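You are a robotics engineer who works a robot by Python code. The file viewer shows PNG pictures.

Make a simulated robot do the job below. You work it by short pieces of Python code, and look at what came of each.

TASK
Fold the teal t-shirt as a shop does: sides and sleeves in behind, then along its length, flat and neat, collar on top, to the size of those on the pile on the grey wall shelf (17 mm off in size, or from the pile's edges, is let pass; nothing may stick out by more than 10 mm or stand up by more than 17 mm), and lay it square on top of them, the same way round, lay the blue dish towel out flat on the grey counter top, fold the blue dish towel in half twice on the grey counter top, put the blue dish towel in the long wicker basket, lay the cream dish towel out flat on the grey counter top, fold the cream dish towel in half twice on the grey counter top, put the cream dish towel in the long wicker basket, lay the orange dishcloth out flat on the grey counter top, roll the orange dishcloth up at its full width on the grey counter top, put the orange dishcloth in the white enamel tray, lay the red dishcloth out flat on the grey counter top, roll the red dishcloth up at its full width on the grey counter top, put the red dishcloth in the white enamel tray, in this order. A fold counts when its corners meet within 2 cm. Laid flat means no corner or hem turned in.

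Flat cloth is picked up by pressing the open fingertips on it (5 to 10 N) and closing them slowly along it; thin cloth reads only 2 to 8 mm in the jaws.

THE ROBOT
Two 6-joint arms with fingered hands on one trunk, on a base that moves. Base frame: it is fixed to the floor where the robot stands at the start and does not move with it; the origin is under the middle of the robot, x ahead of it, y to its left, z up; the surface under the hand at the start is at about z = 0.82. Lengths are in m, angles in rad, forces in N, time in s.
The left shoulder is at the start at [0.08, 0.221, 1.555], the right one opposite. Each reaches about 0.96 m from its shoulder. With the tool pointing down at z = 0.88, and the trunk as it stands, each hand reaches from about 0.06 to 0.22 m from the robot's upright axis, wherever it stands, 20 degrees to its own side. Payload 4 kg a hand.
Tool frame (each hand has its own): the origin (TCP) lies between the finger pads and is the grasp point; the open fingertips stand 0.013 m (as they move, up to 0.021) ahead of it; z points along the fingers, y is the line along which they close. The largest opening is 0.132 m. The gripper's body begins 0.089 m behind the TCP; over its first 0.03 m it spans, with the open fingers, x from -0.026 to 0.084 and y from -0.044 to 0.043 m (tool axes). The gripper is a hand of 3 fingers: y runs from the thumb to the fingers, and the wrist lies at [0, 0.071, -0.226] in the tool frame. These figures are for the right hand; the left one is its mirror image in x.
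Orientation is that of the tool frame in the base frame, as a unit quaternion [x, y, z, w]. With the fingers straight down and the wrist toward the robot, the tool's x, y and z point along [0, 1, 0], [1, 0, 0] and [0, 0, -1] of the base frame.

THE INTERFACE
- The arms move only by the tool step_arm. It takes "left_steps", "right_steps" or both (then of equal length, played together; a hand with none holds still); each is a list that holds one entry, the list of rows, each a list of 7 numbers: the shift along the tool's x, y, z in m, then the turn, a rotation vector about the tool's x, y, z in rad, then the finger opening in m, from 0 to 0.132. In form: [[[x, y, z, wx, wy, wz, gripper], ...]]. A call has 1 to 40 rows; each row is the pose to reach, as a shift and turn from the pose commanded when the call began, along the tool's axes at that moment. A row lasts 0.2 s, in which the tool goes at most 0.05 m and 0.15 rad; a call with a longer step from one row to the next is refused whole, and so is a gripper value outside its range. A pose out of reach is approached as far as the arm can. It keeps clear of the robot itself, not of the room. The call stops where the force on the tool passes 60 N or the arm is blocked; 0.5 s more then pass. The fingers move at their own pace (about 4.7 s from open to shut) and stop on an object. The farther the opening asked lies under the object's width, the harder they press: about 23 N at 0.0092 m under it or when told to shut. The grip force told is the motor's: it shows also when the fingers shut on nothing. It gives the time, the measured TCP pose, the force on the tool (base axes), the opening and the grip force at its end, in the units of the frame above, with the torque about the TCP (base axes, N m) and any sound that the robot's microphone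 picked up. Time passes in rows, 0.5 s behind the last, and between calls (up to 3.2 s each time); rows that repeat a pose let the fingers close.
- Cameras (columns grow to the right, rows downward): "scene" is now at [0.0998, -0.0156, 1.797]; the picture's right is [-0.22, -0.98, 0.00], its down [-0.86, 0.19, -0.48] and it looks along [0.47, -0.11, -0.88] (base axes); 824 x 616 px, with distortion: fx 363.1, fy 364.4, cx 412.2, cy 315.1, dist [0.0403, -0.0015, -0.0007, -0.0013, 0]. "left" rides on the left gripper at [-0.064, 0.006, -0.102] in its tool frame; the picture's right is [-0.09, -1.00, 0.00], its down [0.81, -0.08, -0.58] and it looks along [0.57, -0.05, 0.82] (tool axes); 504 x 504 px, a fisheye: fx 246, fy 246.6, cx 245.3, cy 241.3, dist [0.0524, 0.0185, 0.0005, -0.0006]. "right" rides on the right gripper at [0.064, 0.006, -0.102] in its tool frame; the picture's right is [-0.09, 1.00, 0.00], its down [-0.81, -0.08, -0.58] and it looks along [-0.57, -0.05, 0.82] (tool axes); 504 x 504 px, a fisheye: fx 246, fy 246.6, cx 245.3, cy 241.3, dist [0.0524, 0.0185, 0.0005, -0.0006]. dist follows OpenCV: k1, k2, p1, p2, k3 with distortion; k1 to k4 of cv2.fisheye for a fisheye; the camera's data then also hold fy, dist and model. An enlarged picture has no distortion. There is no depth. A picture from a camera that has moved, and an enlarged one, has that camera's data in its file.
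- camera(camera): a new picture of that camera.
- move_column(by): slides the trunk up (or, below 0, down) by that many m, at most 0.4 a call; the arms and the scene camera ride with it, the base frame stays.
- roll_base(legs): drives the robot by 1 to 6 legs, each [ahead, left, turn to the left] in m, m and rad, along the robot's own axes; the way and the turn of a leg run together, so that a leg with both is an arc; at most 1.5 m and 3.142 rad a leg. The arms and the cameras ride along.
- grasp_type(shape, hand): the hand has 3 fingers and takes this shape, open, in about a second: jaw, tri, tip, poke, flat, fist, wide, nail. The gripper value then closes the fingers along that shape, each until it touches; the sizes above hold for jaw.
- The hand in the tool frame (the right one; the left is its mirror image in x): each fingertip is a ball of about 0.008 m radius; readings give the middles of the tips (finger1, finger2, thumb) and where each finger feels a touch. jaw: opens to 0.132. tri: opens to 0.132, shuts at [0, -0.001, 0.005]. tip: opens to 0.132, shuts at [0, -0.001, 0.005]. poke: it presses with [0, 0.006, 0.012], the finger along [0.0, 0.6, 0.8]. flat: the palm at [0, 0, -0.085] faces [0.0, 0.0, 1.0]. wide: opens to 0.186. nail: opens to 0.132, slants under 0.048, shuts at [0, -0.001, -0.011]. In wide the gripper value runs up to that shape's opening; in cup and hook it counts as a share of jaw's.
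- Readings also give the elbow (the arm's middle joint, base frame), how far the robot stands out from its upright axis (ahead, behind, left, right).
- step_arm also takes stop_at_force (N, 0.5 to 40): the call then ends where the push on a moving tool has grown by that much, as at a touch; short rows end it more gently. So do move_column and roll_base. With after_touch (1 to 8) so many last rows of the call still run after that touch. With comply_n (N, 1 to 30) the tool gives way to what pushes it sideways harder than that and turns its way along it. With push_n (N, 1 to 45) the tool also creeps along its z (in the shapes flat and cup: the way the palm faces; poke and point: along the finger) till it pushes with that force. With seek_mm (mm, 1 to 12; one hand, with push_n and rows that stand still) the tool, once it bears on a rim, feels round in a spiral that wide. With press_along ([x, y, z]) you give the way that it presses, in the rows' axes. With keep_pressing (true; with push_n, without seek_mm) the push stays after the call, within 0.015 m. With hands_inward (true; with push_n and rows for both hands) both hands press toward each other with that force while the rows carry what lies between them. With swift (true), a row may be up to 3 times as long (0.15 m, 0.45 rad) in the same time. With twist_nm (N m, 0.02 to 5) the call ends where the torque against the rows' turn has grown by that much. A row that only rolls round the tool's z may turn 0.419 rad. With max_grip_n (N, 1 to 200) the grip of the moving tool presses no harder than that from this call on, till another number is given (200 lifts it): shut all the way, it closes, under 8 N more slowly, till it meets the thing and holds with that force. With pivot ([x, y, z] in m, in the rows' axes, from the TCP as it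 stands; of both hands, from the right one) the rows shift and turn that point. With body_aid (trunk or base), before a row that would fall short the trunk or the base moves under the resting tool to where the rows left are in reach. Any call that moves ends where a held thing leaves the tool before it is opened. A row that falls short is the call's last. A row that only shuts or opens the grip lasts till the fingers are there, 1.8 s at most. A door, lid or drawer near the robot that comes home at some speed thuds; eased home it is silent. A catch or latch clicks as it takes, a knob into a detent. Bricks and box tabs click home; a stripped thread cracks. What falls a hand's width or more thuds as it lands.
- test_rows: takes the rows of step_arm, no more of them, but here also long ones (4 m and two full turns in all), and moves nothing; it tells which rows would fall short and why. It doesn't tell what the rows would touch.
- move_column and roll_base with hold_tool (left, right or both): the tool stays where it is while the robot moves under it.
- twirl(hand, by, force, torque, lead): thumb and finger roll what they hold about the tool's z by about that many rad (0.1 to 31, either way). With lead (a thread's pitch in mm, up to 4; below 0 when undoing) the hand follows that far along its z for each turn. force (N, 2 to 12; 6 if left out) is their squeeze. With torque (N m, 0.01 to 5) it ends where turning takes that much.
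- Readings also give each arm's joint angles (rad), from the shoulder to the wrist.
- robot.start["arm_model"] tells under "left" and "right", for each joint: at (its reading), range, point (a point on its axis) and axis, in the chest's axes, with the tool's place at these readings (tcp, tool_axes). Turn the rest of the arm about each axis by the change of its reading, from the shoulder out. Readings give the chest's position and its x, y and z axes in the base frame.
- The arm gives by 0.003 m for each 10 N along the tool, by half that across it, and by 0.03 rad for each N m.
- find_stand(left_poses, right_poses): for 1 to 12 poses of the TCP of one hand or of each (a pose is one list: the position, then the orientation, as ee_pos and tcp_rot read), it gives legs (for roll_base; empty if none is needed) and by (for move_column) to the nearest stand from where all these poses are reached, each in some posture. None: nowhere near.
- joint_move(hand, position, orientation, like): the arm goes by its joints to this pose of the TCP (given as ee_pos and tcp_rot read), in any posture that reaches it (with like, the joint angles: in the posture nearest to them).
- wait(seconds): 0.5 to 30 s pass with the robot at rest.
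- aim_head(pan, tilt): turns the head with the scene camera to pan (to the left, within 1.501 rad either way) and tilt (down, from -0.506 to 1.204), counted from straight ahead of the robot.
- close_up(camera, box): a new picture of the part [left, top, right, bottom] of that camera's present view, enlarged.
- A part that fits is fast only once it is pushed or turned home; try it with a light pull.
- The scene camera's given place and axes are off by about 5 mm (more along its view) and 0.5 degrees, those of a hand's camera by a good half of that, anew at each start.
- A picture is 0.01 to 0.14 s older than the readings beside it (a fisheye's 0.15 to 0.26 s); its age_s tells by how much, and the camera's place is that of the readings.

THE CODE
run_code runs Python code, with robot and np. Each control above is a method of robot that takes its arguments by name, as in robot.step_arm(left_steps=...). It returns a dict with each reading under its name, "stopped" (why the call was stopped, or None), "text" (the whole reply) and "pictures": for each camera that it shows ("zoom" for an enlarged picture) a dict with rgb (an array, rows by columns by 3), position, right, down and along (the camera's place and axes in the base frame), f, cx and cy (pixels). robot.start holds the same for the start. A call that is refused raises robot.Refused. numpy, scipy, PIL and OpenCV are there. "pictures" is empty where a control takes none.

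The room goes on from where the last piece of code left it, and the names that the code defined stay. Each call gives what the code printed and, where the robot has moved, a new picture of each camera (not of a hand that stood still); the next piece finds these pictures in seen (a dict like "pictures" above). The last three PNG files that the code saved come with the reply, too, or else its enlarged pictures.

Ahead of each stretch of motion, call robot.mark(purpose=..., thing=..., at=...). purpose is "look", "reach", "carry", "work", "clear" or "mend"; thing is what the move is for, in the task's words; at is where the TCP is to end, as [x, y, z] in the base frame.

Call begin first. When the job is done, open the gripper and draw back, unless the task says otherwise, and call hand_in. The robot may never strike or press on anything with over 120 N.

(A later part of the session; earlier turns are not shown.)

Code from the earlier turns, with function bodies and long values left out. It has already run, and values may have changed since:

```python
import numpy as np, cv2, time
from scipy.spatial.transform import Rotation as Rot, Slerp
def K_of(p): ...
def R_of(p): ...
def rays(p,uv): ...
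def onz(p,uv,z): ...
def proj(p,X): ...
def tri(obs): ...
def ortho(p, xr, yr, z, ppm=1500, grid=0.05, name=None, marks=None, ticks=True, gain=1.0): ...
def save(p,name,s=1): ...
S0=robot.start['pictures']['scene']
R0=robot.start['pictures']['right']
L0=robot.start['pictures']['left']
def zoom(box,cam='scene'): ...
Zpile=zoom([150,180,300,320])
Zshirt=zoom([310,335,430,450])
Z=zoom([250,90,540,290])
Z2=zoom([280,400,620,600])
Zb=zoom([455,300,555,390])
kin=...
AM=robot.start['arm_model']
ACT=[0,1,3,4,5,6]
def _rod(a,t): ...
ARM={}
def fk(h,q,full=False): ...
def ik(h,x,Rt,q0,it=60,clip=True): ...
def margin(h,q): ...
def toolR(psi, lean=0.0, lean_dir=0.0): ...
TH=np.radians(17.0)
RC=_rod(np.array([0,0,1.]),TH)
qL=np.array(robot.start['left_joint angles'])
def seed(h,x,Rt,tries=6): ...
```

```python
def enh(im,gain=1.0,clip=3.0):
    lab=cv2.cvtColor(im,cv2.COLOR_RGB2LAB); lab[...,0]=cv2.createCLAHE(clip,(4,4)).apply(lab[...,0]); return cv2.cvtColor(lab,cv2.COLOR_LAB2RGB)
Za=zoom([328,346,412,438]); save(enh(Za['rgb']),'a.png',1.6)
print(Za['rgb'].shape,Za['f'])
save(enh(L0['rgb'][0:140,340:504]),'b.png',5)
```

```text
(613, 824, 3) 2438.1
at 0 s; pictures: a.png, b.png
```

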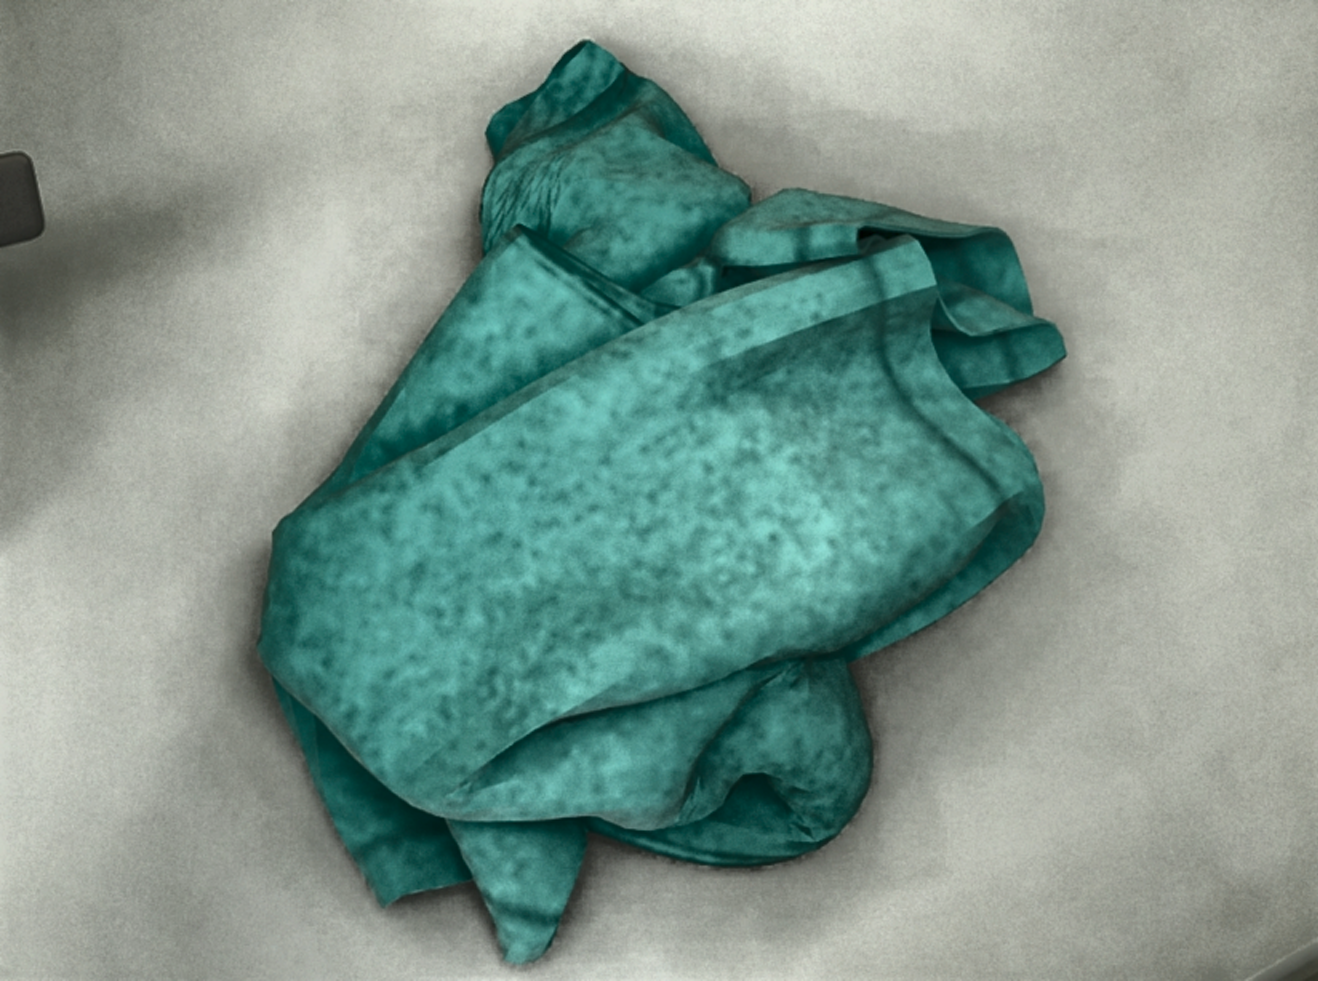

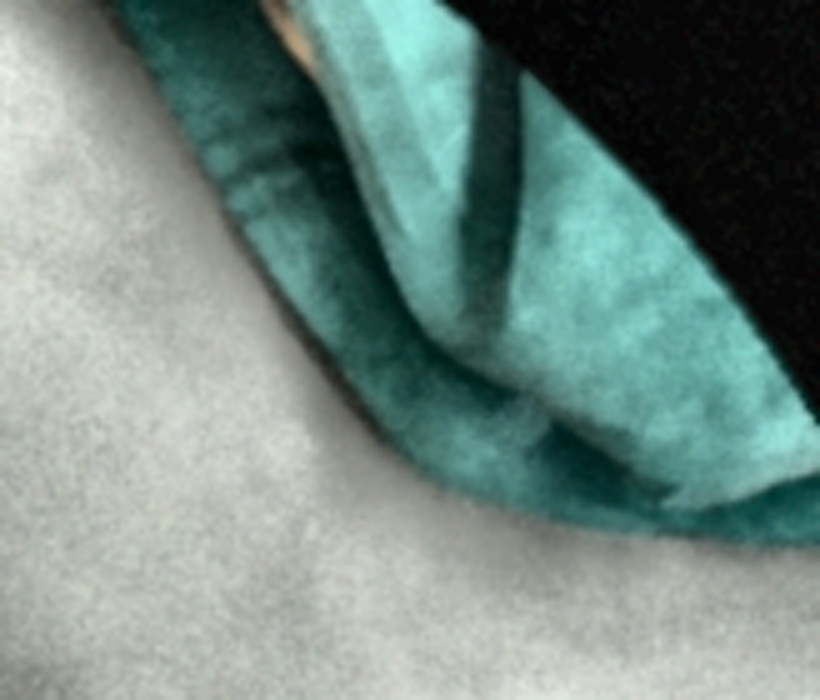

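```python
mot = r'''
TH=np.radians(17.0); RC=_rod(np.array([0,0,1.]),TH)
if 'ST' not in globals(): ST={k:v for k,v in robot.start.items() if k not in('pictures','arm_model')}; GRIP={'left':0.132,'right':0.132}; LOG=[]
def upd(r):
    for k,v in r.items():
        if k!='pictures': ST[k]=v
    LOG.append({k:v for k,v in r.items() if k!='pictures'})
    return r
def C(p):
    q=dict(p)
    for k in ('position','right','down','along'): q[k]=RC.T@np.array(p[k],float)
    return q
def cam(n='scene'): return C(robot.camera(camera=n)['pictures'][n])
def zoom(box,cam='scene'): return C(robot.close_up(camera=cam,box=[int(round(b)) for b in box])['pictures']['zoom'])
def zoomw(ur,vr,z=0.82,camn='scene',p=None):
    p=p or cam(camn); uv=proj(p,[[u,v,z] for u in ur for v in vr]); H,W=p['rgb'].shape[:2]
    return zoom([max(0,uv[:,0].min()),max(0,uv[:,1].min()),min(W,uv[:,0].max()),min(H,uv[:,1].max())],camn)
def pose(h): return RC.T@np.array(ST[h+'_ee_pos']), RC.T@Rot.from_quat(ST[h+'_tcp_rot']).as_matrix()
def chest():
    A=np.array(ST['chest axes'],float).T; U_,s_,V_=np.linalg.svd(A)
    return RC.T@np.array(ST['chest position']), RC.T@(U_@V_)
def joints(h): return np.array(ST[h+'_joint angles'],float)
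def force(h): return RC.T@np.array(ST[h+'_ft_force'])
def psi_of(R): return np.degrees(np.arctan2(R[1,1],R[0,1]))
def status():
    for h in ('left','right'):
        p,R=pose(h); print(h,p,'psi %.0f'%psi_of(R),'z',R[:,2].round(2),'F',force(h).round(1),'w',ST[h+'_gripper_width'],'g',ST[h+'_grasp_force'],'q',joints(h)[ACT].round(2))
    c,Rc=chest(); print('chest',c,'hd %.1f'%np.degrees(np.arctan2(Rc[1,0],Rc[0,0])),'t',ST['time'],'stopped',ST.get('stopped'))
def mark(purpose,thing,at): robot.mark(purpose=purpose,thing=thing,at=[float(a) for a in RC@np.array(at,float)])
BOXES={'shelf':([0.565,-0.61,1.148],[0.87,0.175,1.172]),'shelf2':([0.53,0.19,1.13],[0.87,1.2,1.19]),
 'basket':([0.60,-0.43,1.17],[0.87,-0.07,1.25]),'tray':([0.57,-0.61,1.17],[0.87,-0.43,1.23]),'pile':([0.63,-0.05,1.17],[0.86,0.15,1.205]),
 'wall':([0.86,-2,0],[2,2,3]),'rwall':([-1,-2,0],[2,-0.765,3]),'counter':([0.222,-0.76,0.78],[0.87,1.2,0.82]),'candles':([0.2,0.19,0.8],[0.4,0.48,0.86])}
def spheres(h,q,g=0.06,ch=None):
    c,Rc=ch or chest(); x,Rt,P,W=fk(h,q,True); s=1 if h=='right' else -1
    S=[]
    for t in (0,.33,.66,1): S.append((P[1]+t*(P[3]-P[1]),0.065,'upper'))
    for t in (.25,.5,.75): S.append((P[3]+t*(P[5]-P[3]),0.05,'fore'))
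    S.append((P[5],0.056,'wrist'))
    for l,r,n in (([0,0.045,-0.17],0.047,'hand'),([0,0.0,-0.115],0.047,'palm'),([s*0.066,0.006,-0.106],0.022,'cam'),([0,0.03+g*0.3,-0.06],0.022,'fing'),([0,-0.03-g*0.3,-0.06],0.016,'thumb')):
        S.append((x+Rt@np.array(l),r,n))
    return [(c+Rc@p,r,n) for p,r,n in S]
def clear(S,skip=()):
    best=(9,'')
    for p,r,n in S:
        for b,(lo,hi) in BOXES.items():
            if b in skip: continue
            d=np.linalg.norm(np.maximum(0,np.maximum(np.array(lo)-p,p-np.array(hi))))-r
            if d<best[0]: best=(d,n+'/'+b)
    return best
def ikC(h,p,R,q0,ch=None):
    c,Rc=ch or chest(); return ik(h,Rc.T@(np.array(p)-c),Rc.T@R,q0)
def fkC(h,q,ch=None):
    c,Rc=ch or chest(); x,R=fk(h,q); return c+Rc@x,Rc@R
def check(paths,ch=None,q0=None,verbose=True):
    out={}; SS={}
    for h,path in paths.items():
        q=joints(h) if q0 is None else q0[h]; we=0; wm=9; wc=(9,''); dq=0; SS[h]=[]; bad=[]
        for i,(p,R,g) in enumerate(path):
            q2,e=ikC(h,p,R,q,ch); dq=max(dq,np.abs(q2-q).max() if (i>0 or q0 is None) else 0); q=q2
            if e>0.002: bad.append(i)
            we=max(we,e); wm=min(wm,margin(h,q)); S=spheres(h,q,g,ch); SS[h].append(S); cl=clear(S)
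            if cl[0]<wc[0]: wc=(cl[0],cl[1]+'@%d'%i)
        out[h]=dict(q=q,err=we,margin=wm,clear=wc)
        if verbose: print(' chk',h,'n',len(path),'err %.4f'%we,bad,'jmargin %.2f'%wm,'dq %.2f'%dq,'clear %.3f %s'%wc,'q',q[ACT].round(2))
    for h in ('left','right'):
        if h not in SS: SS[h]=[spheres(h,joints(h) if q0 is None or h not in q0 else q0[h],GRIP[h],ch)]
    n=max(len(SS['left']),len(SS['right'])); m=(9,'')
    for i in range(n):
        for a,ra,na in SS['left'][min(i,len(SS['left'])-1)]:
            for b,rb,nb in SS['right'][min(i,len(SS['right'])-1)]:
                d=np.linalg.norm(a-b)-ra-rb
                if d<m[0]: m=(d,na+'/'+nb+'@%d'%i)
    if verbose: print(' arms apart %.3f %s'%m)
    out['apart']=m
    return out
def slerp(R0,R1,t): return Rot.from_rotvec(t*Rot.from_matrix(R1@R0.T).as_rotvec()).as_matrix()@R0
def ang(R0,R1): return np.linalg.norm(Rot.from_matrix(R1@R0.T).as_rotvec())
def plan(way,v=0.04,w=0.13,smooth=2,ease=True,start=None):
    # way: {hand:[(p,R,g),...]} equal lengths; -> {hand: rows of (p,R,g)}; corners are rounded, ends eased
    hs=list(way); K=len(way[hs[0]]); W={}
    for h in hs:
        p0,R0=pose(h); L=[(p0,R0,GRIP[h])] if start is None else [start[h]]
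        for (p,R,g) in way[h]:
            L.append((L[-1][0] if p is None else np.array(p,float),L[-1][1] if R is None else R,L[-1][2] if g is None else g))
        W[h]=L
    vs=np.broadcast_to(v,(K,))
    dur=[max(1e-3,max(max(np.linalg.norm(W[h][k+1][0]-W[h][k][0])/vs[k],ang(W[h][k][1],W[h][k+1][1])/w) for h in hs)) for k in range(K)]
    T=np.r_[0,np.cumsum(dur)]
    def at(h,t):
        t=min(max(t,0),T[-1]); k=min(np.searchsorted(T,t,side='right')-1,K-1); f=(t-T[k])/dur[k]; a,b=W[h][k],W[h][k+1]
        return a[0]+f*(b[0]-a[0]),slerp(a[1],b[1],f),a[2]+f*(b[2]-a[2])
    sm=smooth; n=max(1,int(np.ceil(T[-1]+sm-1e-6))); out={h:[] for h in hs}
    for i in range(1,n+1):
        t=i/n*(T[-1]+sm)
        for h in hs:
            S=[at(h,t-d) for d in (np.linspace(0,sm,9) if sm>0 else [0])]
            out[h].append((np.mean([s[0] for s in S],0),Rot.from_matrix([s[1] for s in S]).mean().as_matrix(),float(np.mean([s[2] for s in S]))))
    return out
def jplan(goal,g=None,v=0.042,w=0.135):
    # joint-space blend to goal {hand:q}
    for n in range(3,81):
        out={}; ok=True
        for h,q1 in goal.items():
            q0=joints(h); pm,Rm=pose(h); p0,R0=fkC(h,q0); L=[]; pp,Rp=pm,Rm
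            for i in range(1,n+1):
                s=i/n; a=0.15
                s=(s*s/(2*a) if s<a else (1-a-(1-s)**2/(2*a) if s>1-a else s-a/2))/(1-a)
                p,R=fkC(h,q0+s*(q1-q0)); p=p+(1-s)*(pm-p0)
                if np.linalg.norm(p-pp)>v or ang(R,Rp)>w: ok=False;break
                pp,Rp=p,R; g1=GRIP[h] if g is None else g[h]; L.append((p,R,GRIP[h]+s*(g1-GRIP[h])))
            out[h]=L
            if not ok: break
        if ok: return out
def rows_of(h,path,base=None):
    p0,R0=base or pose(h)
    return [[float(a) for a in np.r_[R0.T@(p-p0),Rot.from_matrix(R0.T@R).as_rotvec(),min(0.132,max(0,g))]] for p,R,g in path]
def run(paths,show=True,**kw):
    n=len(next(iter(paths.values()))); r=None
    for i in range(0,n,40):
        a={h+'_steps':[rows_of(h,P[i:i+40])] for h,P in paths.items()}
        r=upd(robot.step_arm(**a,**kw))
        for h,P in paths.items(): GRIP[h]=P[i:i+40][-1][2]
        if r['stopped']: print('STOPPED:',r['stopped']); break
    if show: status()
    return r
def test(paths):
    r=robot.test_rows(**{h+'_steps':[rows_of(h,P[:40])] for h,P in paths.items()}); print(r['text'][:900])
def join(*ps):
    return {h:sum([p[h] for p in ps],[]) for h in ps[0]}
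def last(p): return {h:P[-1] for h,P in p.items()}
'''
open('/workdir/mot.py','w').write(mot); exec(mot)
status()
qr=seed('right',np.array([0.40,-0.27,0.99-1.43]),toolR(-130)); ql=seed('left',np.array([0.40,0.25,0.99-1.43]),toolR(130))
print(qr,ql)
P=jplan({'right':qr,'left':ql},g={'right':0.05,'left':0.05})
check(P); test(P)
print([p[0].round(2) for p in P['right'][::4]])
```

```text
left [0.5265 0.0697 0.9447] psi -17 z [ 0.46 -0.14 -0.88] F [0. 0. 0.] w 0.1318 g 0.1 q [ 0.   -0.07  1.75  0.   -1.88  0.  ]
right [ 0.4269 -0.5478  0.9425] psi -17 z [-0.  0. -1.] F [0. 0. 0.] w 0.1318 g 0.1 q [ 0.31  0.65  0.7  -0.22 -2.02 -0.34]
chest [ 0.0035 -0.0019  1.555 ] hd -17.0 t 0.0 stopped None
[ 0.3578 -0.1201  0.      2.2894  0.6771 -1.83    2.2069] [ 0.2891 -0.1383  0.      2.3073  0.6485 -1.7951  2.2522]
 chk right n 24 err 0.0000 [] jmargin 0.01 dq 0.12 clear 0.015 wrist/shelf@0 q [ 0.36 -0.12  2.29  0.68 -1.83  2.21]
 chk left n 24 err 0.0000 [] jmargin 0.14 dq 0.11 clear -0.002 cam/shelf@14 q [ 0.29 -0.14  2.31  0.65 -1.8   2.25]
 arms apart 0.305 upper/upper@23
every row is in reach
left fingertips at the last pose, as now bent (base frame): [[0.363, 0.314, 1.11], [0.345, 0.299, 1.11], [0.45, 0.192, 1.111]]
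right fingertips at the last pose, as now bent (base frame): [[0.363, -0.334, 1.11], [0.344, -0.319, 1.11], [0.449, -0.213, 1.111]]
[array([ 0.43, -0.55,  0.94]), array([ 0.44, -0.56,  0.95]), array([ 0.43, -0.56,  0.97]), array([ 0.4 , -0.54,  1.  ]), array([ 0.36, -0.48,  1.04]), array([ 0.32, -0.4 ,  1.09])]
at 0 s; pictures: scene
```

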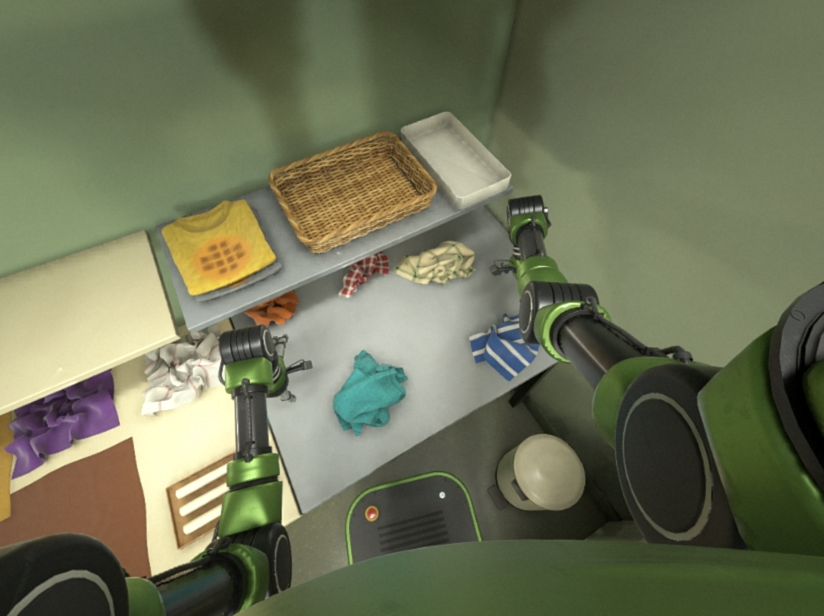

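```python
qr=seed('right',np.array([0.33,-0.27,-0.48]),toolR(-130)); ql=seed('left',np.array([0.33,0.24,-0.48]),toolR(130))
gr=fkC('right',qr); gl=fkC('left',ql); print(gr[0],gl[0])
P=plan({'right':[([0.37,-0.50,0.97],toolR(-62,15,-17),0.10),(gr[0],gr[1],0.05)],'left':[([0.44,0.09,0.98],toolR(35,15,-17),0.10),(gl[0],gl[1],0.05)]})
check(P); test(P)
```

```text
[ 0.2391 -0.356   1.074 ] [0.3882 0.1317 1.0743]
 chk right n 21 err 0.0615 [0, 1, 2, 3, 4, 5, 6, 7, 8, 9, 10, 11, 12, 13] jmargin 0.00 dq 0.16 clear 0.019 wrist/shelf@0 q [ 0.46 -0.35  2.36  0.69 -1.76  2.03]
 chk left n 21 err 0.0026 [6] jmargin 0.00 dq 0.12 clear 0.028 wrist/shelf@0 q [ 0.34 -0.39  2.38  0.65 -1.68  2.11]
 arms apart 0.235 upper/upper@20
right hand would fall short: row 1, 2, 3, 4, 5, 6, 7, 8, 9, 10, 11, 12, 13, 14, 15, 16, 17, 18, 19, 20, 21 (row 1: joint 5 at its end (1 is at the shoulder); short by 0.003 m and 0.017 rad; another posture of the arm reaches the last pose; with body_aid the robot looks for a place from which the rows are in reach)
left fingertips at the last pose, as now bent (base frame): [[0.293, 0.304, 1.07], [0.275, 0.289, 1.07], [0.38, 0.182, 1.071]]
right fingertips at the last pose, as now bent (base frame): [[0.293, -0.334, 1.07], [0.274, -0.319, 1.07], [0.379, -0.213, 1.071]]
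at 0 s; pictures: scene
```

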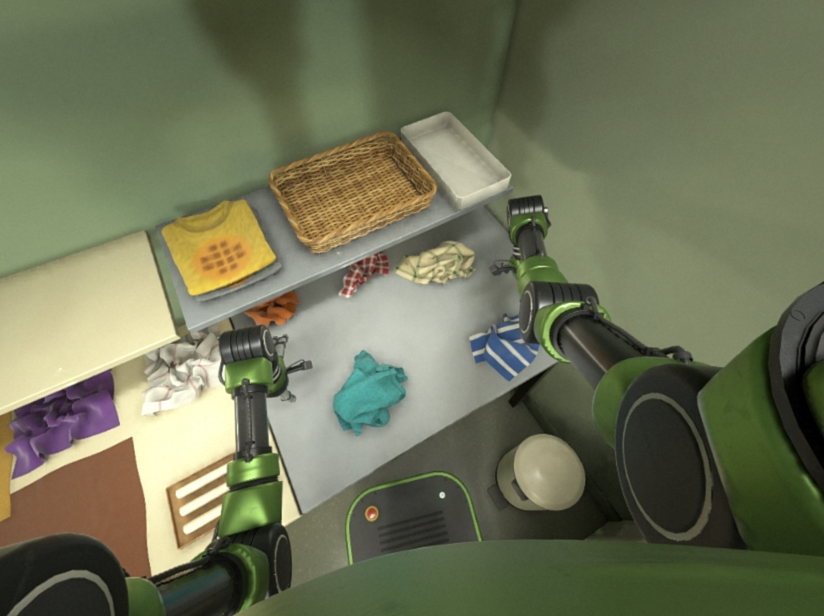

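```python
P=jplan({'right':qr,'left':ql},g={'right':0.05,'left':0.05})
check(P); test(P)
print([p[0].round(2) for p in P['left'][::3]])
```

```text
chk right n 23 err 0.0000 [] jmargin 0.01 dq 0.12 clear 0.016 wrist/shelf@0 q [ 0.46 -0.35  2.36  0.69 -1.76  2.03]
 chk left n 23 err 0.0000 [] jmargin 0.14 dq 0.11 clear 0.028 wrist/shelf@0 q [ 0.34 -0.39  2.38  0.65 -1.68  2.11]
 arms apart 0.235 upper/upper@22
every row is in reach
left fingertips at the last pose, as now bent (base frame): [[0.293, 0.304, 1.07], [0.275, 0.289, 1.07], [0.38, 0.182, 1.071]]
right fingertips at the last pose, as now bent (base frame): [[0.293, -0.334, 1.07], [0.274, -0.319, 1.07], [0.379, -0.213, 1.071]]
[array([0.53, 0.07, 0.95]), array([0.53, 0.09, 0.96]), array([0.52, 0.12, 0.98]), array([0.5 , 0.14, 1.  ]), array([0.48, 0.15, 1.01]), array([0.45, 0.15, 1.03]), array([0.41, 0.15, 1.05]), array([0.39, 0.13, 1.07])]
at 0 s; pictures: scene
```

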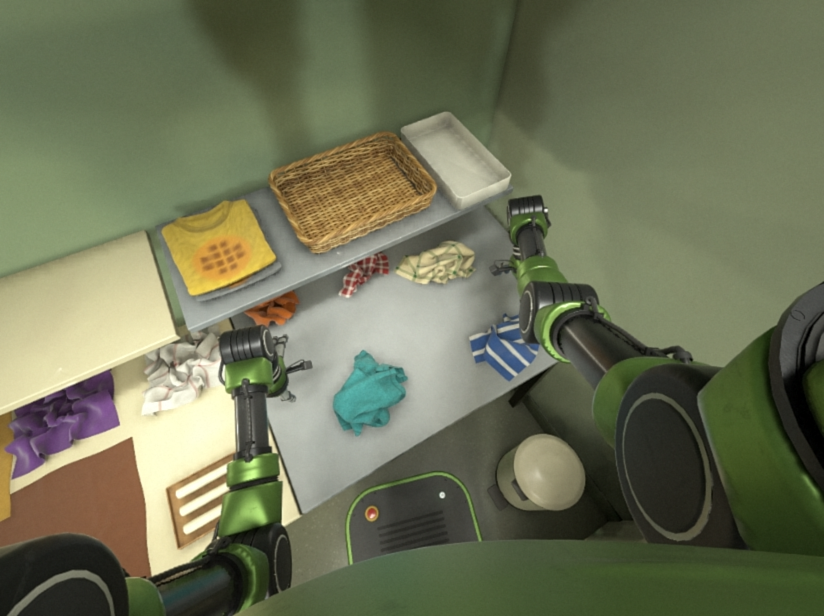

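```python
mark('reach','teal t-shirt',[0.33,-0.37,0.97])
r=run(P,show=False)
r=upd(robot.roll_base(legs=[[0.004,-0.100,0.297]])); print(r['stopped'])
r=upd(robot.move_column(by=1.45-ST['chest position'][2])); print(r['stopped'])
r=upd(robot.aim_head(pan=0.0,tilt=1.1)); status()
S1=cam(); R1=cam('right'); L1=cam('left')
ortho(S1,(0.15,0.9),(-0.8,0.3),0.82,1000,name='a.png')
Zs=zoomw((0.3,0.54),(-0.24,0.05),0.83); save(enh(Zs['rgb']),'b.png',1.5)
```

```text
stopped in leg 1: the robot was blocked (the scanner: something stands in the base's way); the commanded pose is now the measured one
None
left [0.3412 0.1389 0.9702] psi 125 z [-0.  0. -1.] F [ 0.  -0.3  0.4] w 0.0501 g 0.0 q [ 0.34 -0.39  2.39  0.65 -1.69  2.11]
right [ 0.2952 -0.3693  0.9692] psi -135 z [-0. -0. -1.] F [-0.1  0.1  0.9] w 0.0514 g 0.1 q [ 0.46 -0.36  2.36  0.69 -1.76  2.02]
chest [-0.0102 -0.0706  1.45  ] hd -5.1 t 12.3 stopped None
at 12 s; pictures: scene, right, left, a.png, b.png
```

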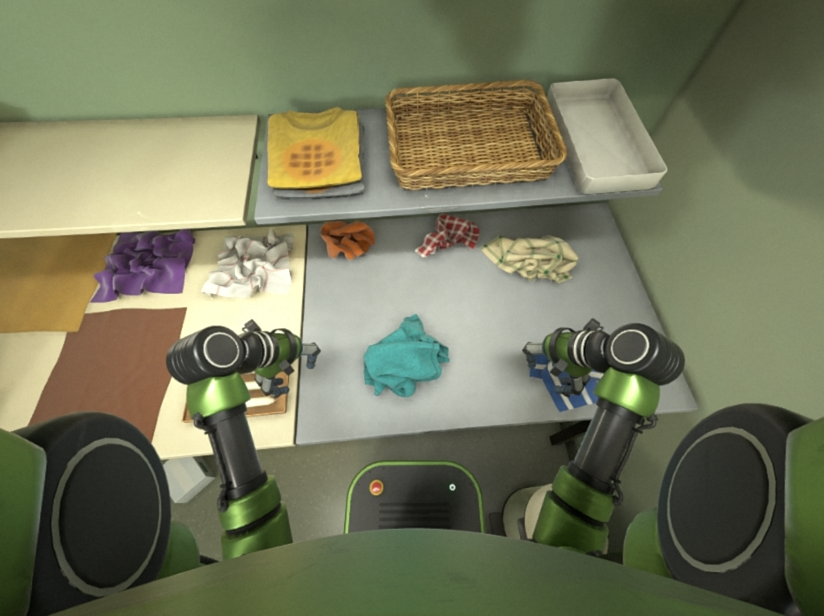

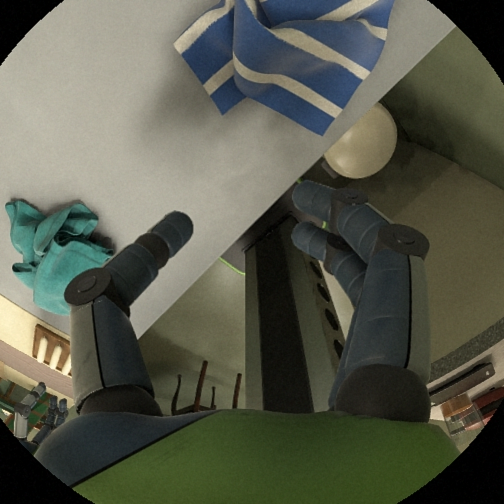

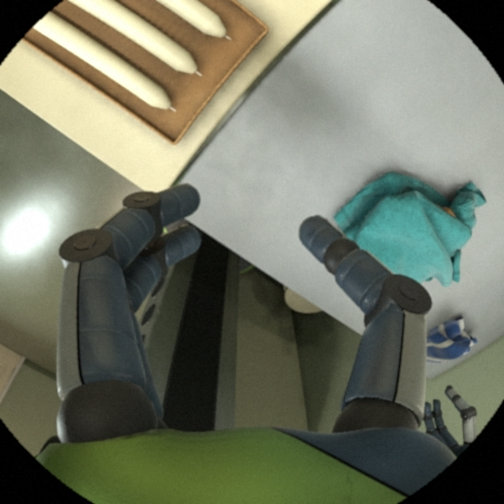

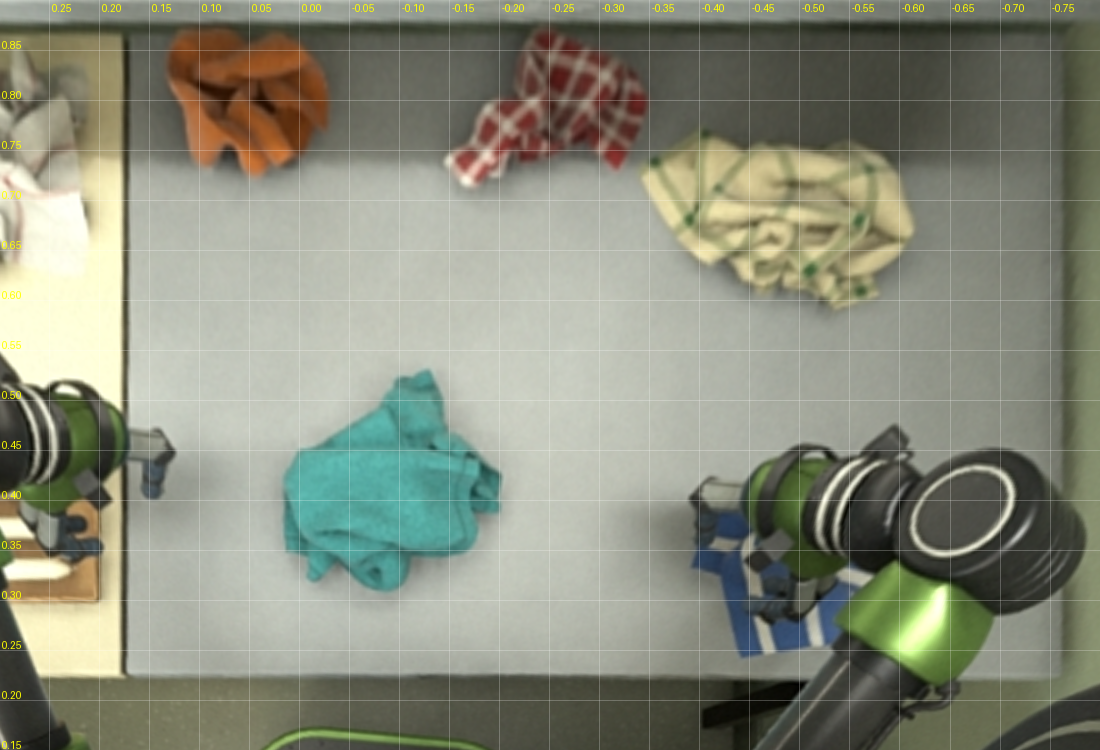

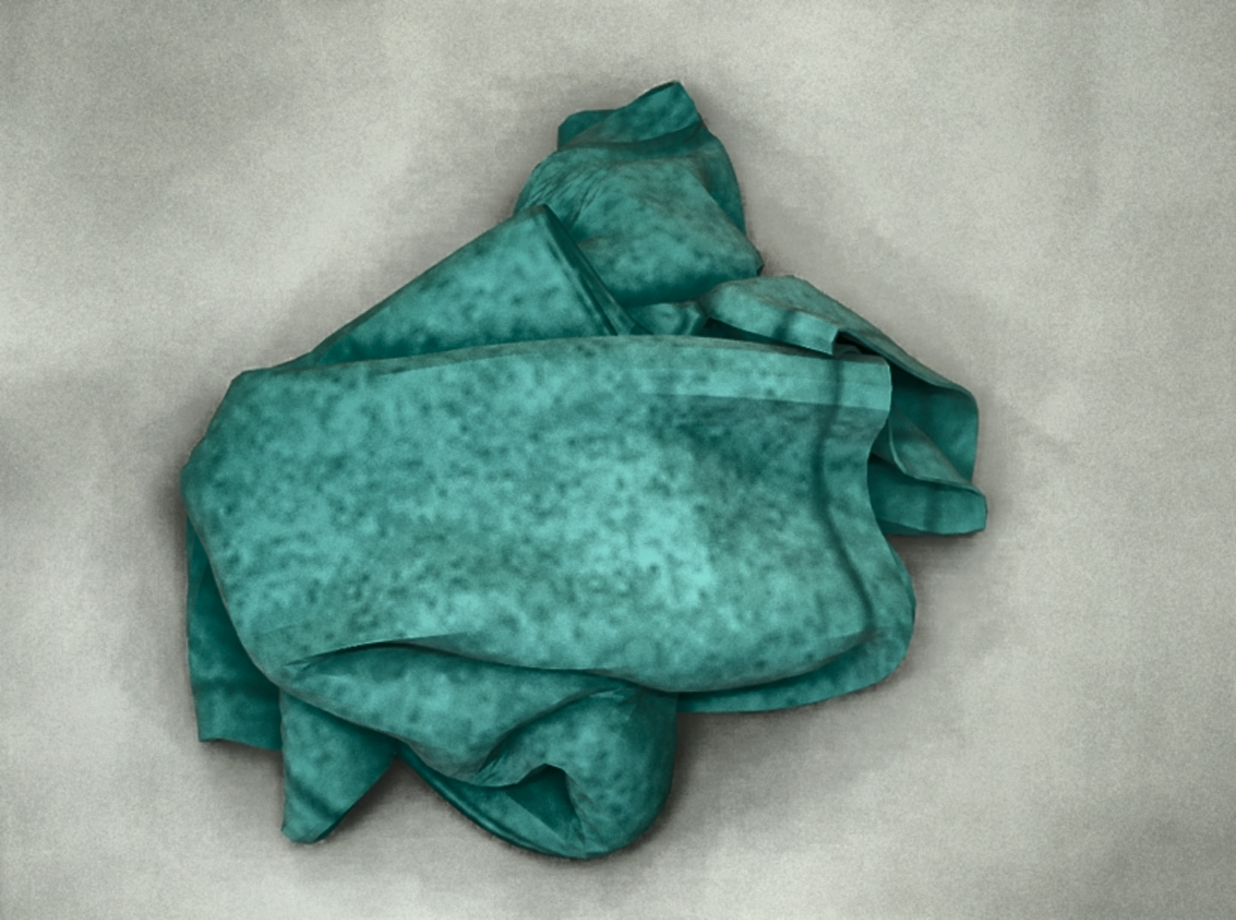

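```python
Zr=zoom([0,185,135,320],'right'); save(enh(Zr['rgb'],clip=2),'a.png',2)
Zl=zoom([330,150,495,300],'left'); save(enh(Zl['rgb'],clip=2),'b.png',2)
print(Zr['rgb'].shape,{k:v for k,v in Zr.items() if k!='rgb'})
Zp=zoom([245,100,385,230]); save(Zp,'c.png',1.5)
```

```text
(504, 504, 3) {'position': array([ 0.3356, -0.4191,  1.0706]), 'right': array([-0.7701, -0.638 ,  0.0033]), 'down': array([-0.5205,  0.6312,  0.5752]), 'along': array([-0.369 ,  0.4412, -0.8181]), 'f': 532.1, 'cx': 756.6, 'cy': 215.7, 'age_s': 0.184}
at 12 s; pictures: a.png, b.png, c.png
```

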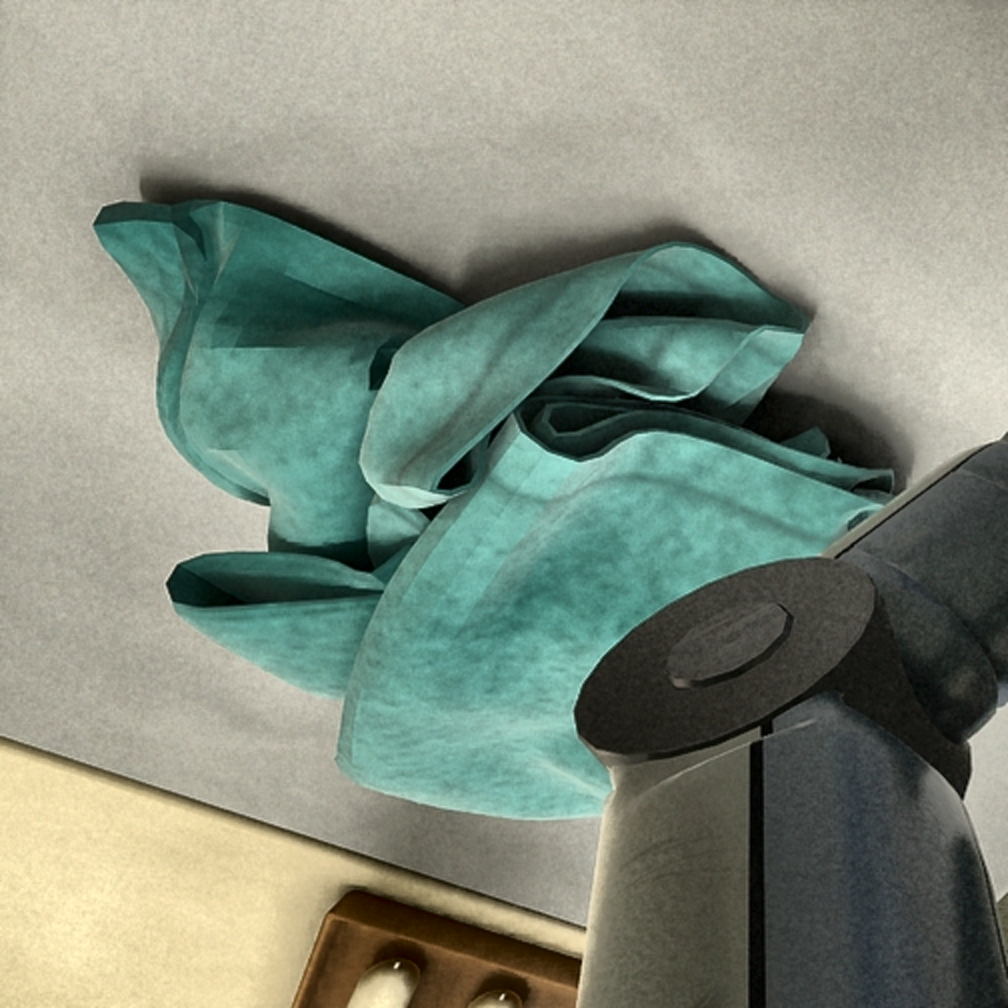

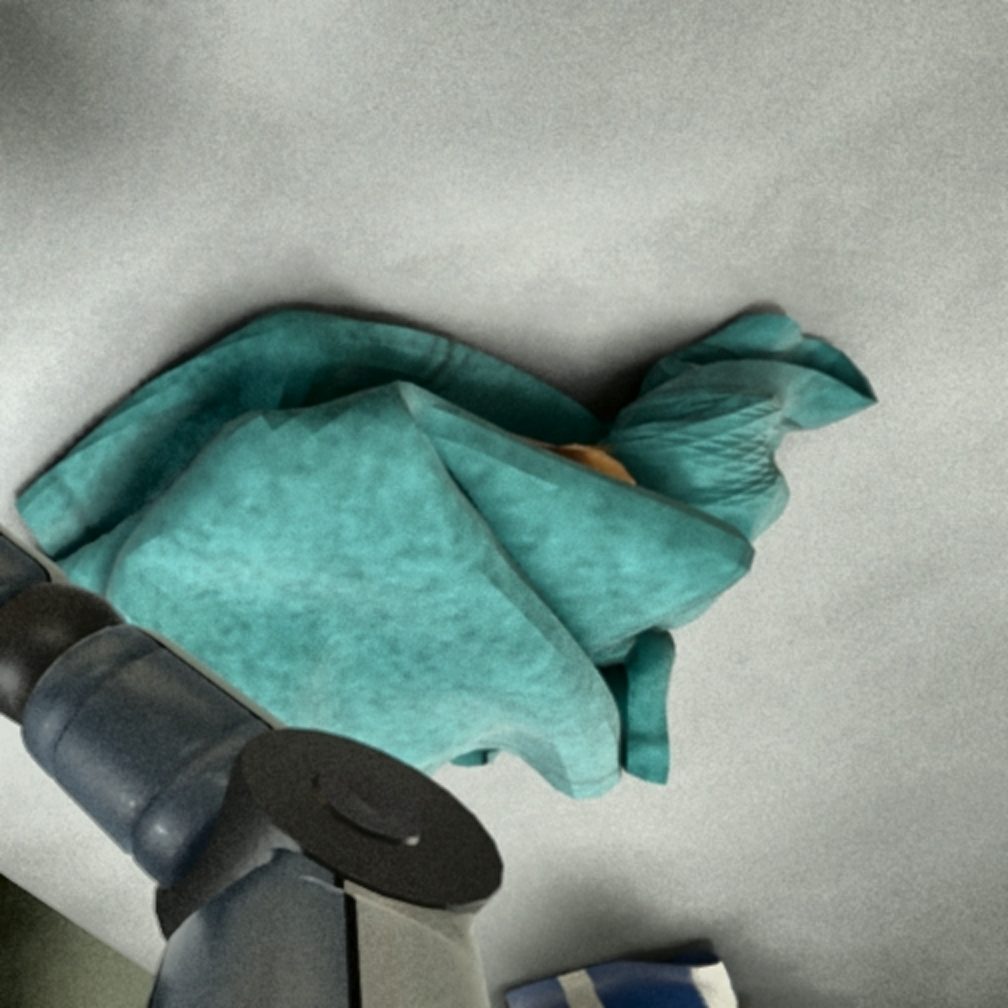

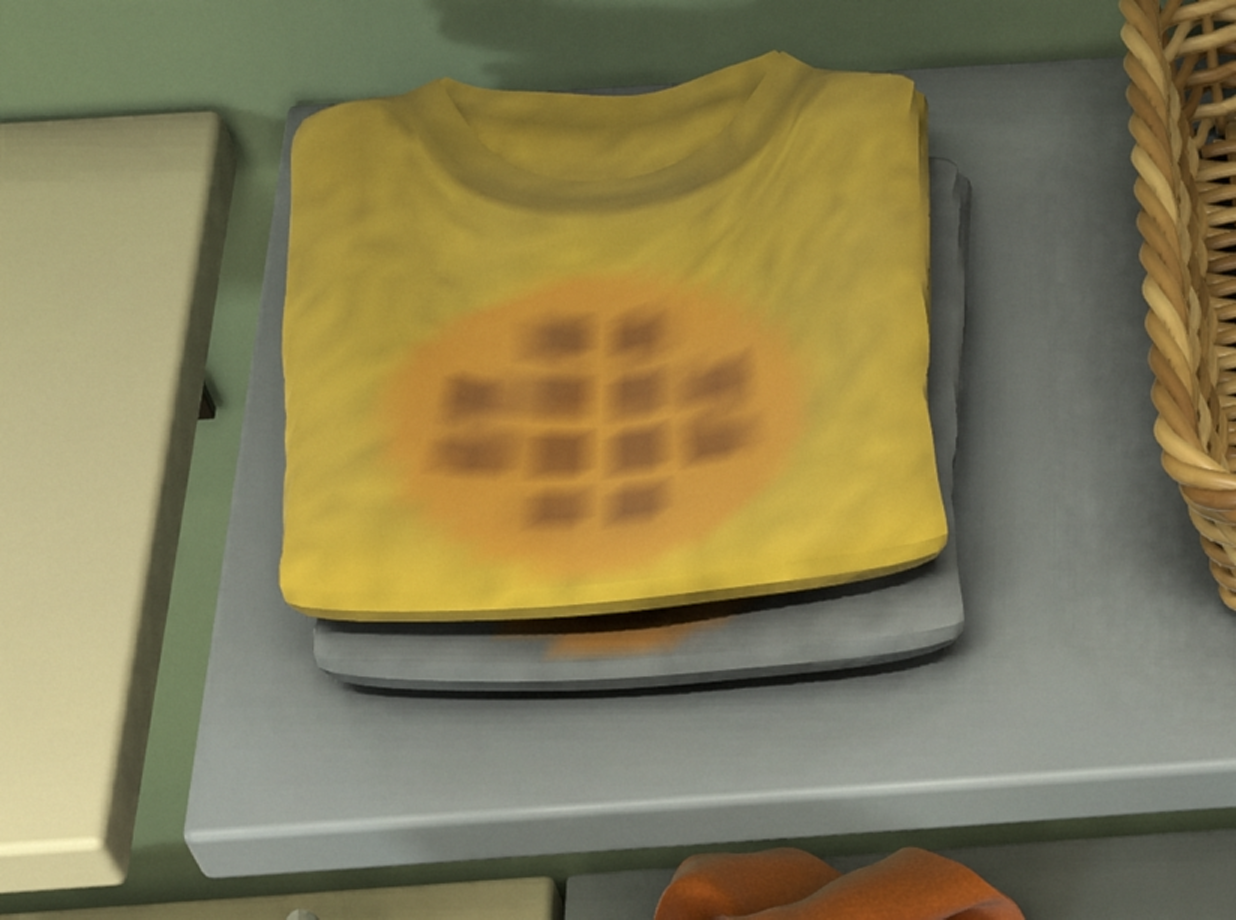

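```python
ZpileC=C(Zpile); ZshirtC=C(Zshirt); ZaC=C(Za)
def T(*a):
    X,res=tri([(p,np.array(uv)/s) for p,uv,s in a]); return X,res.round(4)
print('shelf front left',T((Zp,(187,835),1.5),(C(S0),(189,331),1)))
print('shelf back left',T((Zp,(291,104),1.5),(ZpileC,(117,205),1)))
print('collar L',T((Zp,(443,78),1.5),(ZpileC,(217,167),1)))
print('collar R',T((Zp,(778,51),1.5),(ZpileC,(408,92),1)))
print('front L',T((Zp,(285,600),1.5),(ZpileC,(256,497),1)))
print('front R',T((Zp,(946,545),1.5),(ZpileC,(628,343),1)))
print('back R',T((Zp,(912,77),1.5),(ZpileC,(497,88),1)))
print('print',T((Zp,(603,425),1.5),(ZpileC,(403,338),1)))
print('grey front R',T((Zp,(963,622),1.5),(ZpileC,(651,380),1)))
print('grey front L',T((Zp,(316,662),1.5),(ZpileC,(284,522),1)))
print('hem fold',T((Zs,(889,368),1.5),(Zr,(522,425),2)))
print('hem 2',T((Zs,(889,408),1.5),(Zr,(582,460),2)))
print('loop',T((Zs,(835,340),1.5),(Zr,(440,500),2),(Zl,(660,783),2)))
print('loop2',T((Zs,(985,525),1.5),(Zr,(808,322),2)))
print('tip',T((Zs,(678,82),1.5),(Zr,(95,222),2),(Zl,(877,402),2)))
print('tip2',T((Zs,(543,206),1.5),(Zr,(168,590),2),(Zl,(753,555),2)))
print('slv',T((Zs,(199,740),1.5),(Zl,(17,497),2)))
```

```text
shelf front left (array([0.5633, 0.1652, 1.178 ]), array([0.0025, 0.0025]))
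shelf back left (array([0.8622, 0.1656, 1.1718]), array([0.0009, 0.0009]))
collar L (array([0.8271, 0.1084, 1.2008]), array([0.0003, 0.0003]))
collar R (array([0.8336, 0.0121, 1.1986]), array([0.001, 0.001]))
front L (array([0.6413, 0.1444, 1.1816]), array([0.0002, 0.0002]))
front R (array([ 0.626 , -0.0315,  1.199 ]), array([0.0015, 0.0015]))
back R (array([ 0.7962, -0.0285,  1.2132]), array([0.001, 0.001]))
print (array([0.6836, 0.0591, 1.1953]), array([0.0008, 0.0008]))
grey front R (array([ 0.6131, -0.0335,  1.1847]), array([0.0018, 0.0018]))
grey front L (array([0.6389, 0.1427, 1.1618]), array([0.0002, 0.0002]))
hem fold (array([ 0.4165, -0.1742,  0.8738]), array([0.0027, 0.0027]))
hem 2 (array([ 0.4044, -0.1726,  0.8745]), array([0.0019, 0.0019]))
loop (array([ 0.4214, -0.16  ,  0.8897]), array([0.0049, 0.0004, 0.0044]))
loop2 (array([ 0.3872, -0.1993,  0.8277]), array([0.0022, 0.0022]))
tip (array([ 0.5231, -0.1303,  0.8399]), array([0.0037, 0.0007, 0.0038]))
tip2 (array([ 0.4647, -0.0887,  0.8897]), array([0.0039, 0.0006, 0.0035]))
slv (array([0.3504, 0.0113, 0.8201]), array([0.0038, 0.0038]))
at 12 s; pictures: none, as the robot has not moved
```

```python
print(onz(Zs,np.array([905,630])/1.5,0.86))
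mark('reach','teal t-shirt hem corner',[0.35,-0.17,0.86])
P=plan({'right':[([0.335,-0.215,0.935],toolR(-150),0.07)]}); check(P); run(P)
Rr=cam('right'); Zr=zoomw((0.30,0.46),(-0.21,-0.10),0.86,'right',Rr); save(enh(Zr['rgb'],clip=2),'a.png',2)
```

```text
[ 0.3475 -0.1709  0.86  ]
 chk right n 7 err 0.0000 [] jmargin 0.18 dq 0.18 clear 0.153 fing/counter@6 q [-0.29 -0.38  2.27  0.22 -1.23  2.82]
 arms apart 0.237 upper/upper@0
left [0.3412 0.139  0.9701] psi 125 z [-0.  0. -1.] F [-0.1 -0.4  0.5] w 0.0501 g 0.1 q [ 0.34 -0.39  2.39  0.65 -1.69  2.11]
right [ 0.335  -0.2145  0.9356] psi -150 z [-0.  0. -1.] F [0.1 0.4 0.2] w 0.0682 g 0.0 q [-0.3  -0.39  2.28  0.22 -1.23  2.82]
chest [-0.0103 -0.0705  1.45  ] hd -5.1 t 14.3 stopped None
at 14 s; pictures: scene, right, a.png
```

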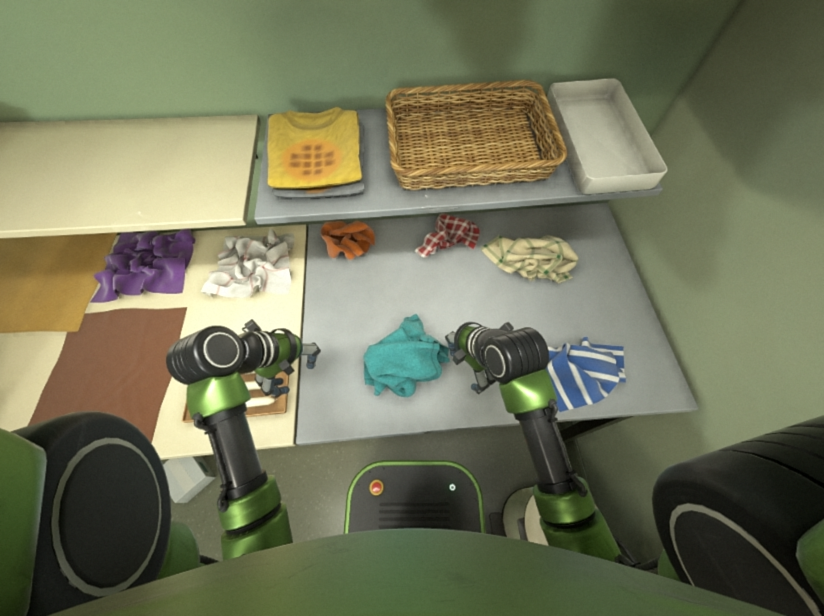

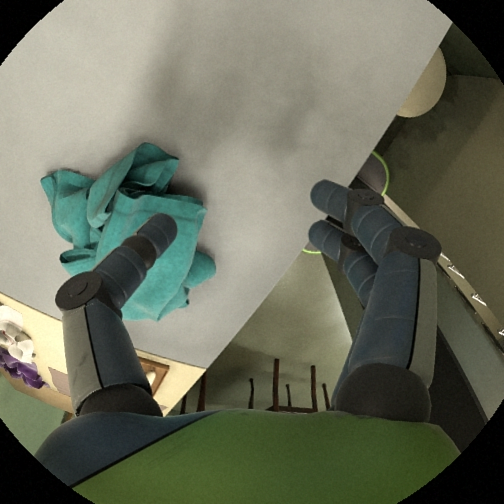

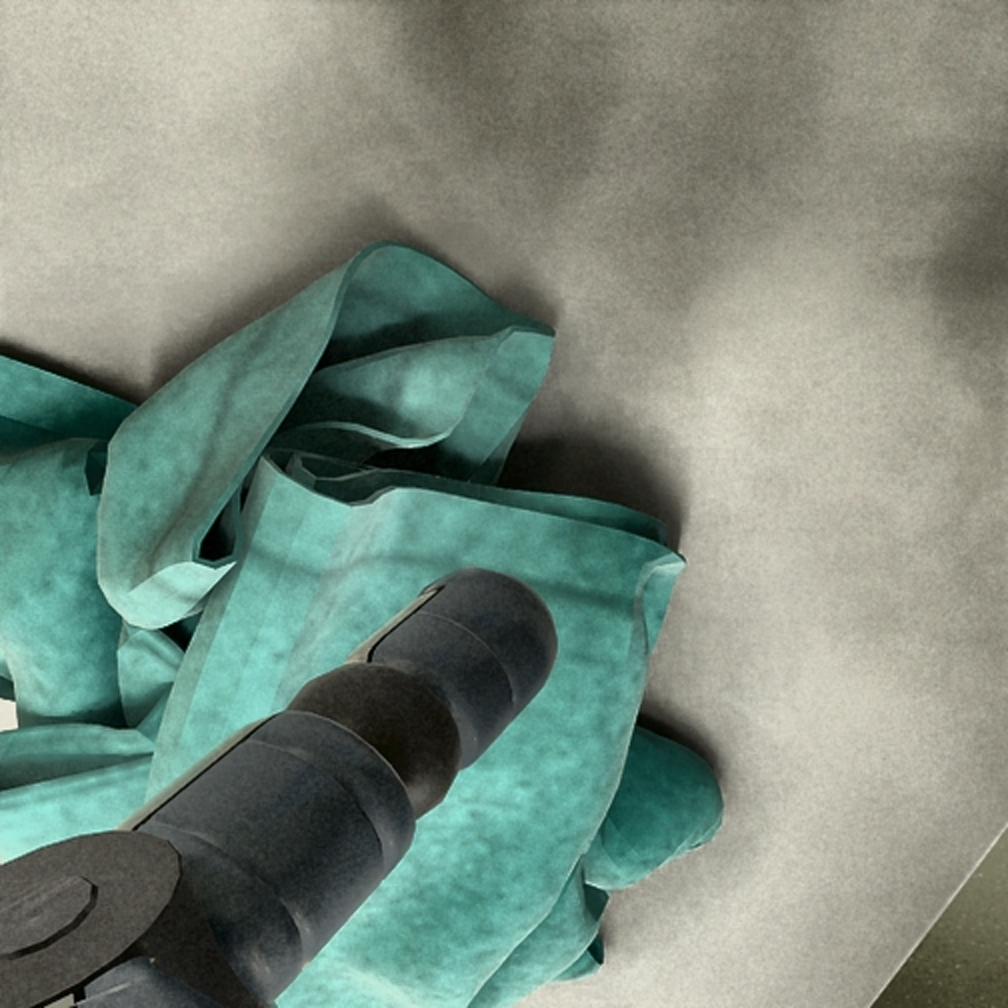

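```python
print(T((Zr,(683,562),2),(Zs,(885,672),1.5)), T((Zr,(555,335),2),(Zs,(985,525),1.5)), T((Zr,(262,460),2),(Zs,(889,368),1.5)))
Zr2=zoom([150,165,235,250],'right'); save(enh(Zr2['rgb'],clip=3),'a.png',2)
Zs2=zoom([405,335,455,395]); save(enh(Zs2['rgb'],clip=3),'b.png',1.3)
```

```text
(array([ 0.3462, -0.1652,  0.8394]), array([0.0031, 0.0031])) (array([ 0.3856, -0.1979,  0.833 ]), array([0.0026, 0.0026])) (array([ 0.4168, -0.1738,  0.8764]), array([0.0039, 0.0039]))
at 14 s; pictures: a.png, b.png
```

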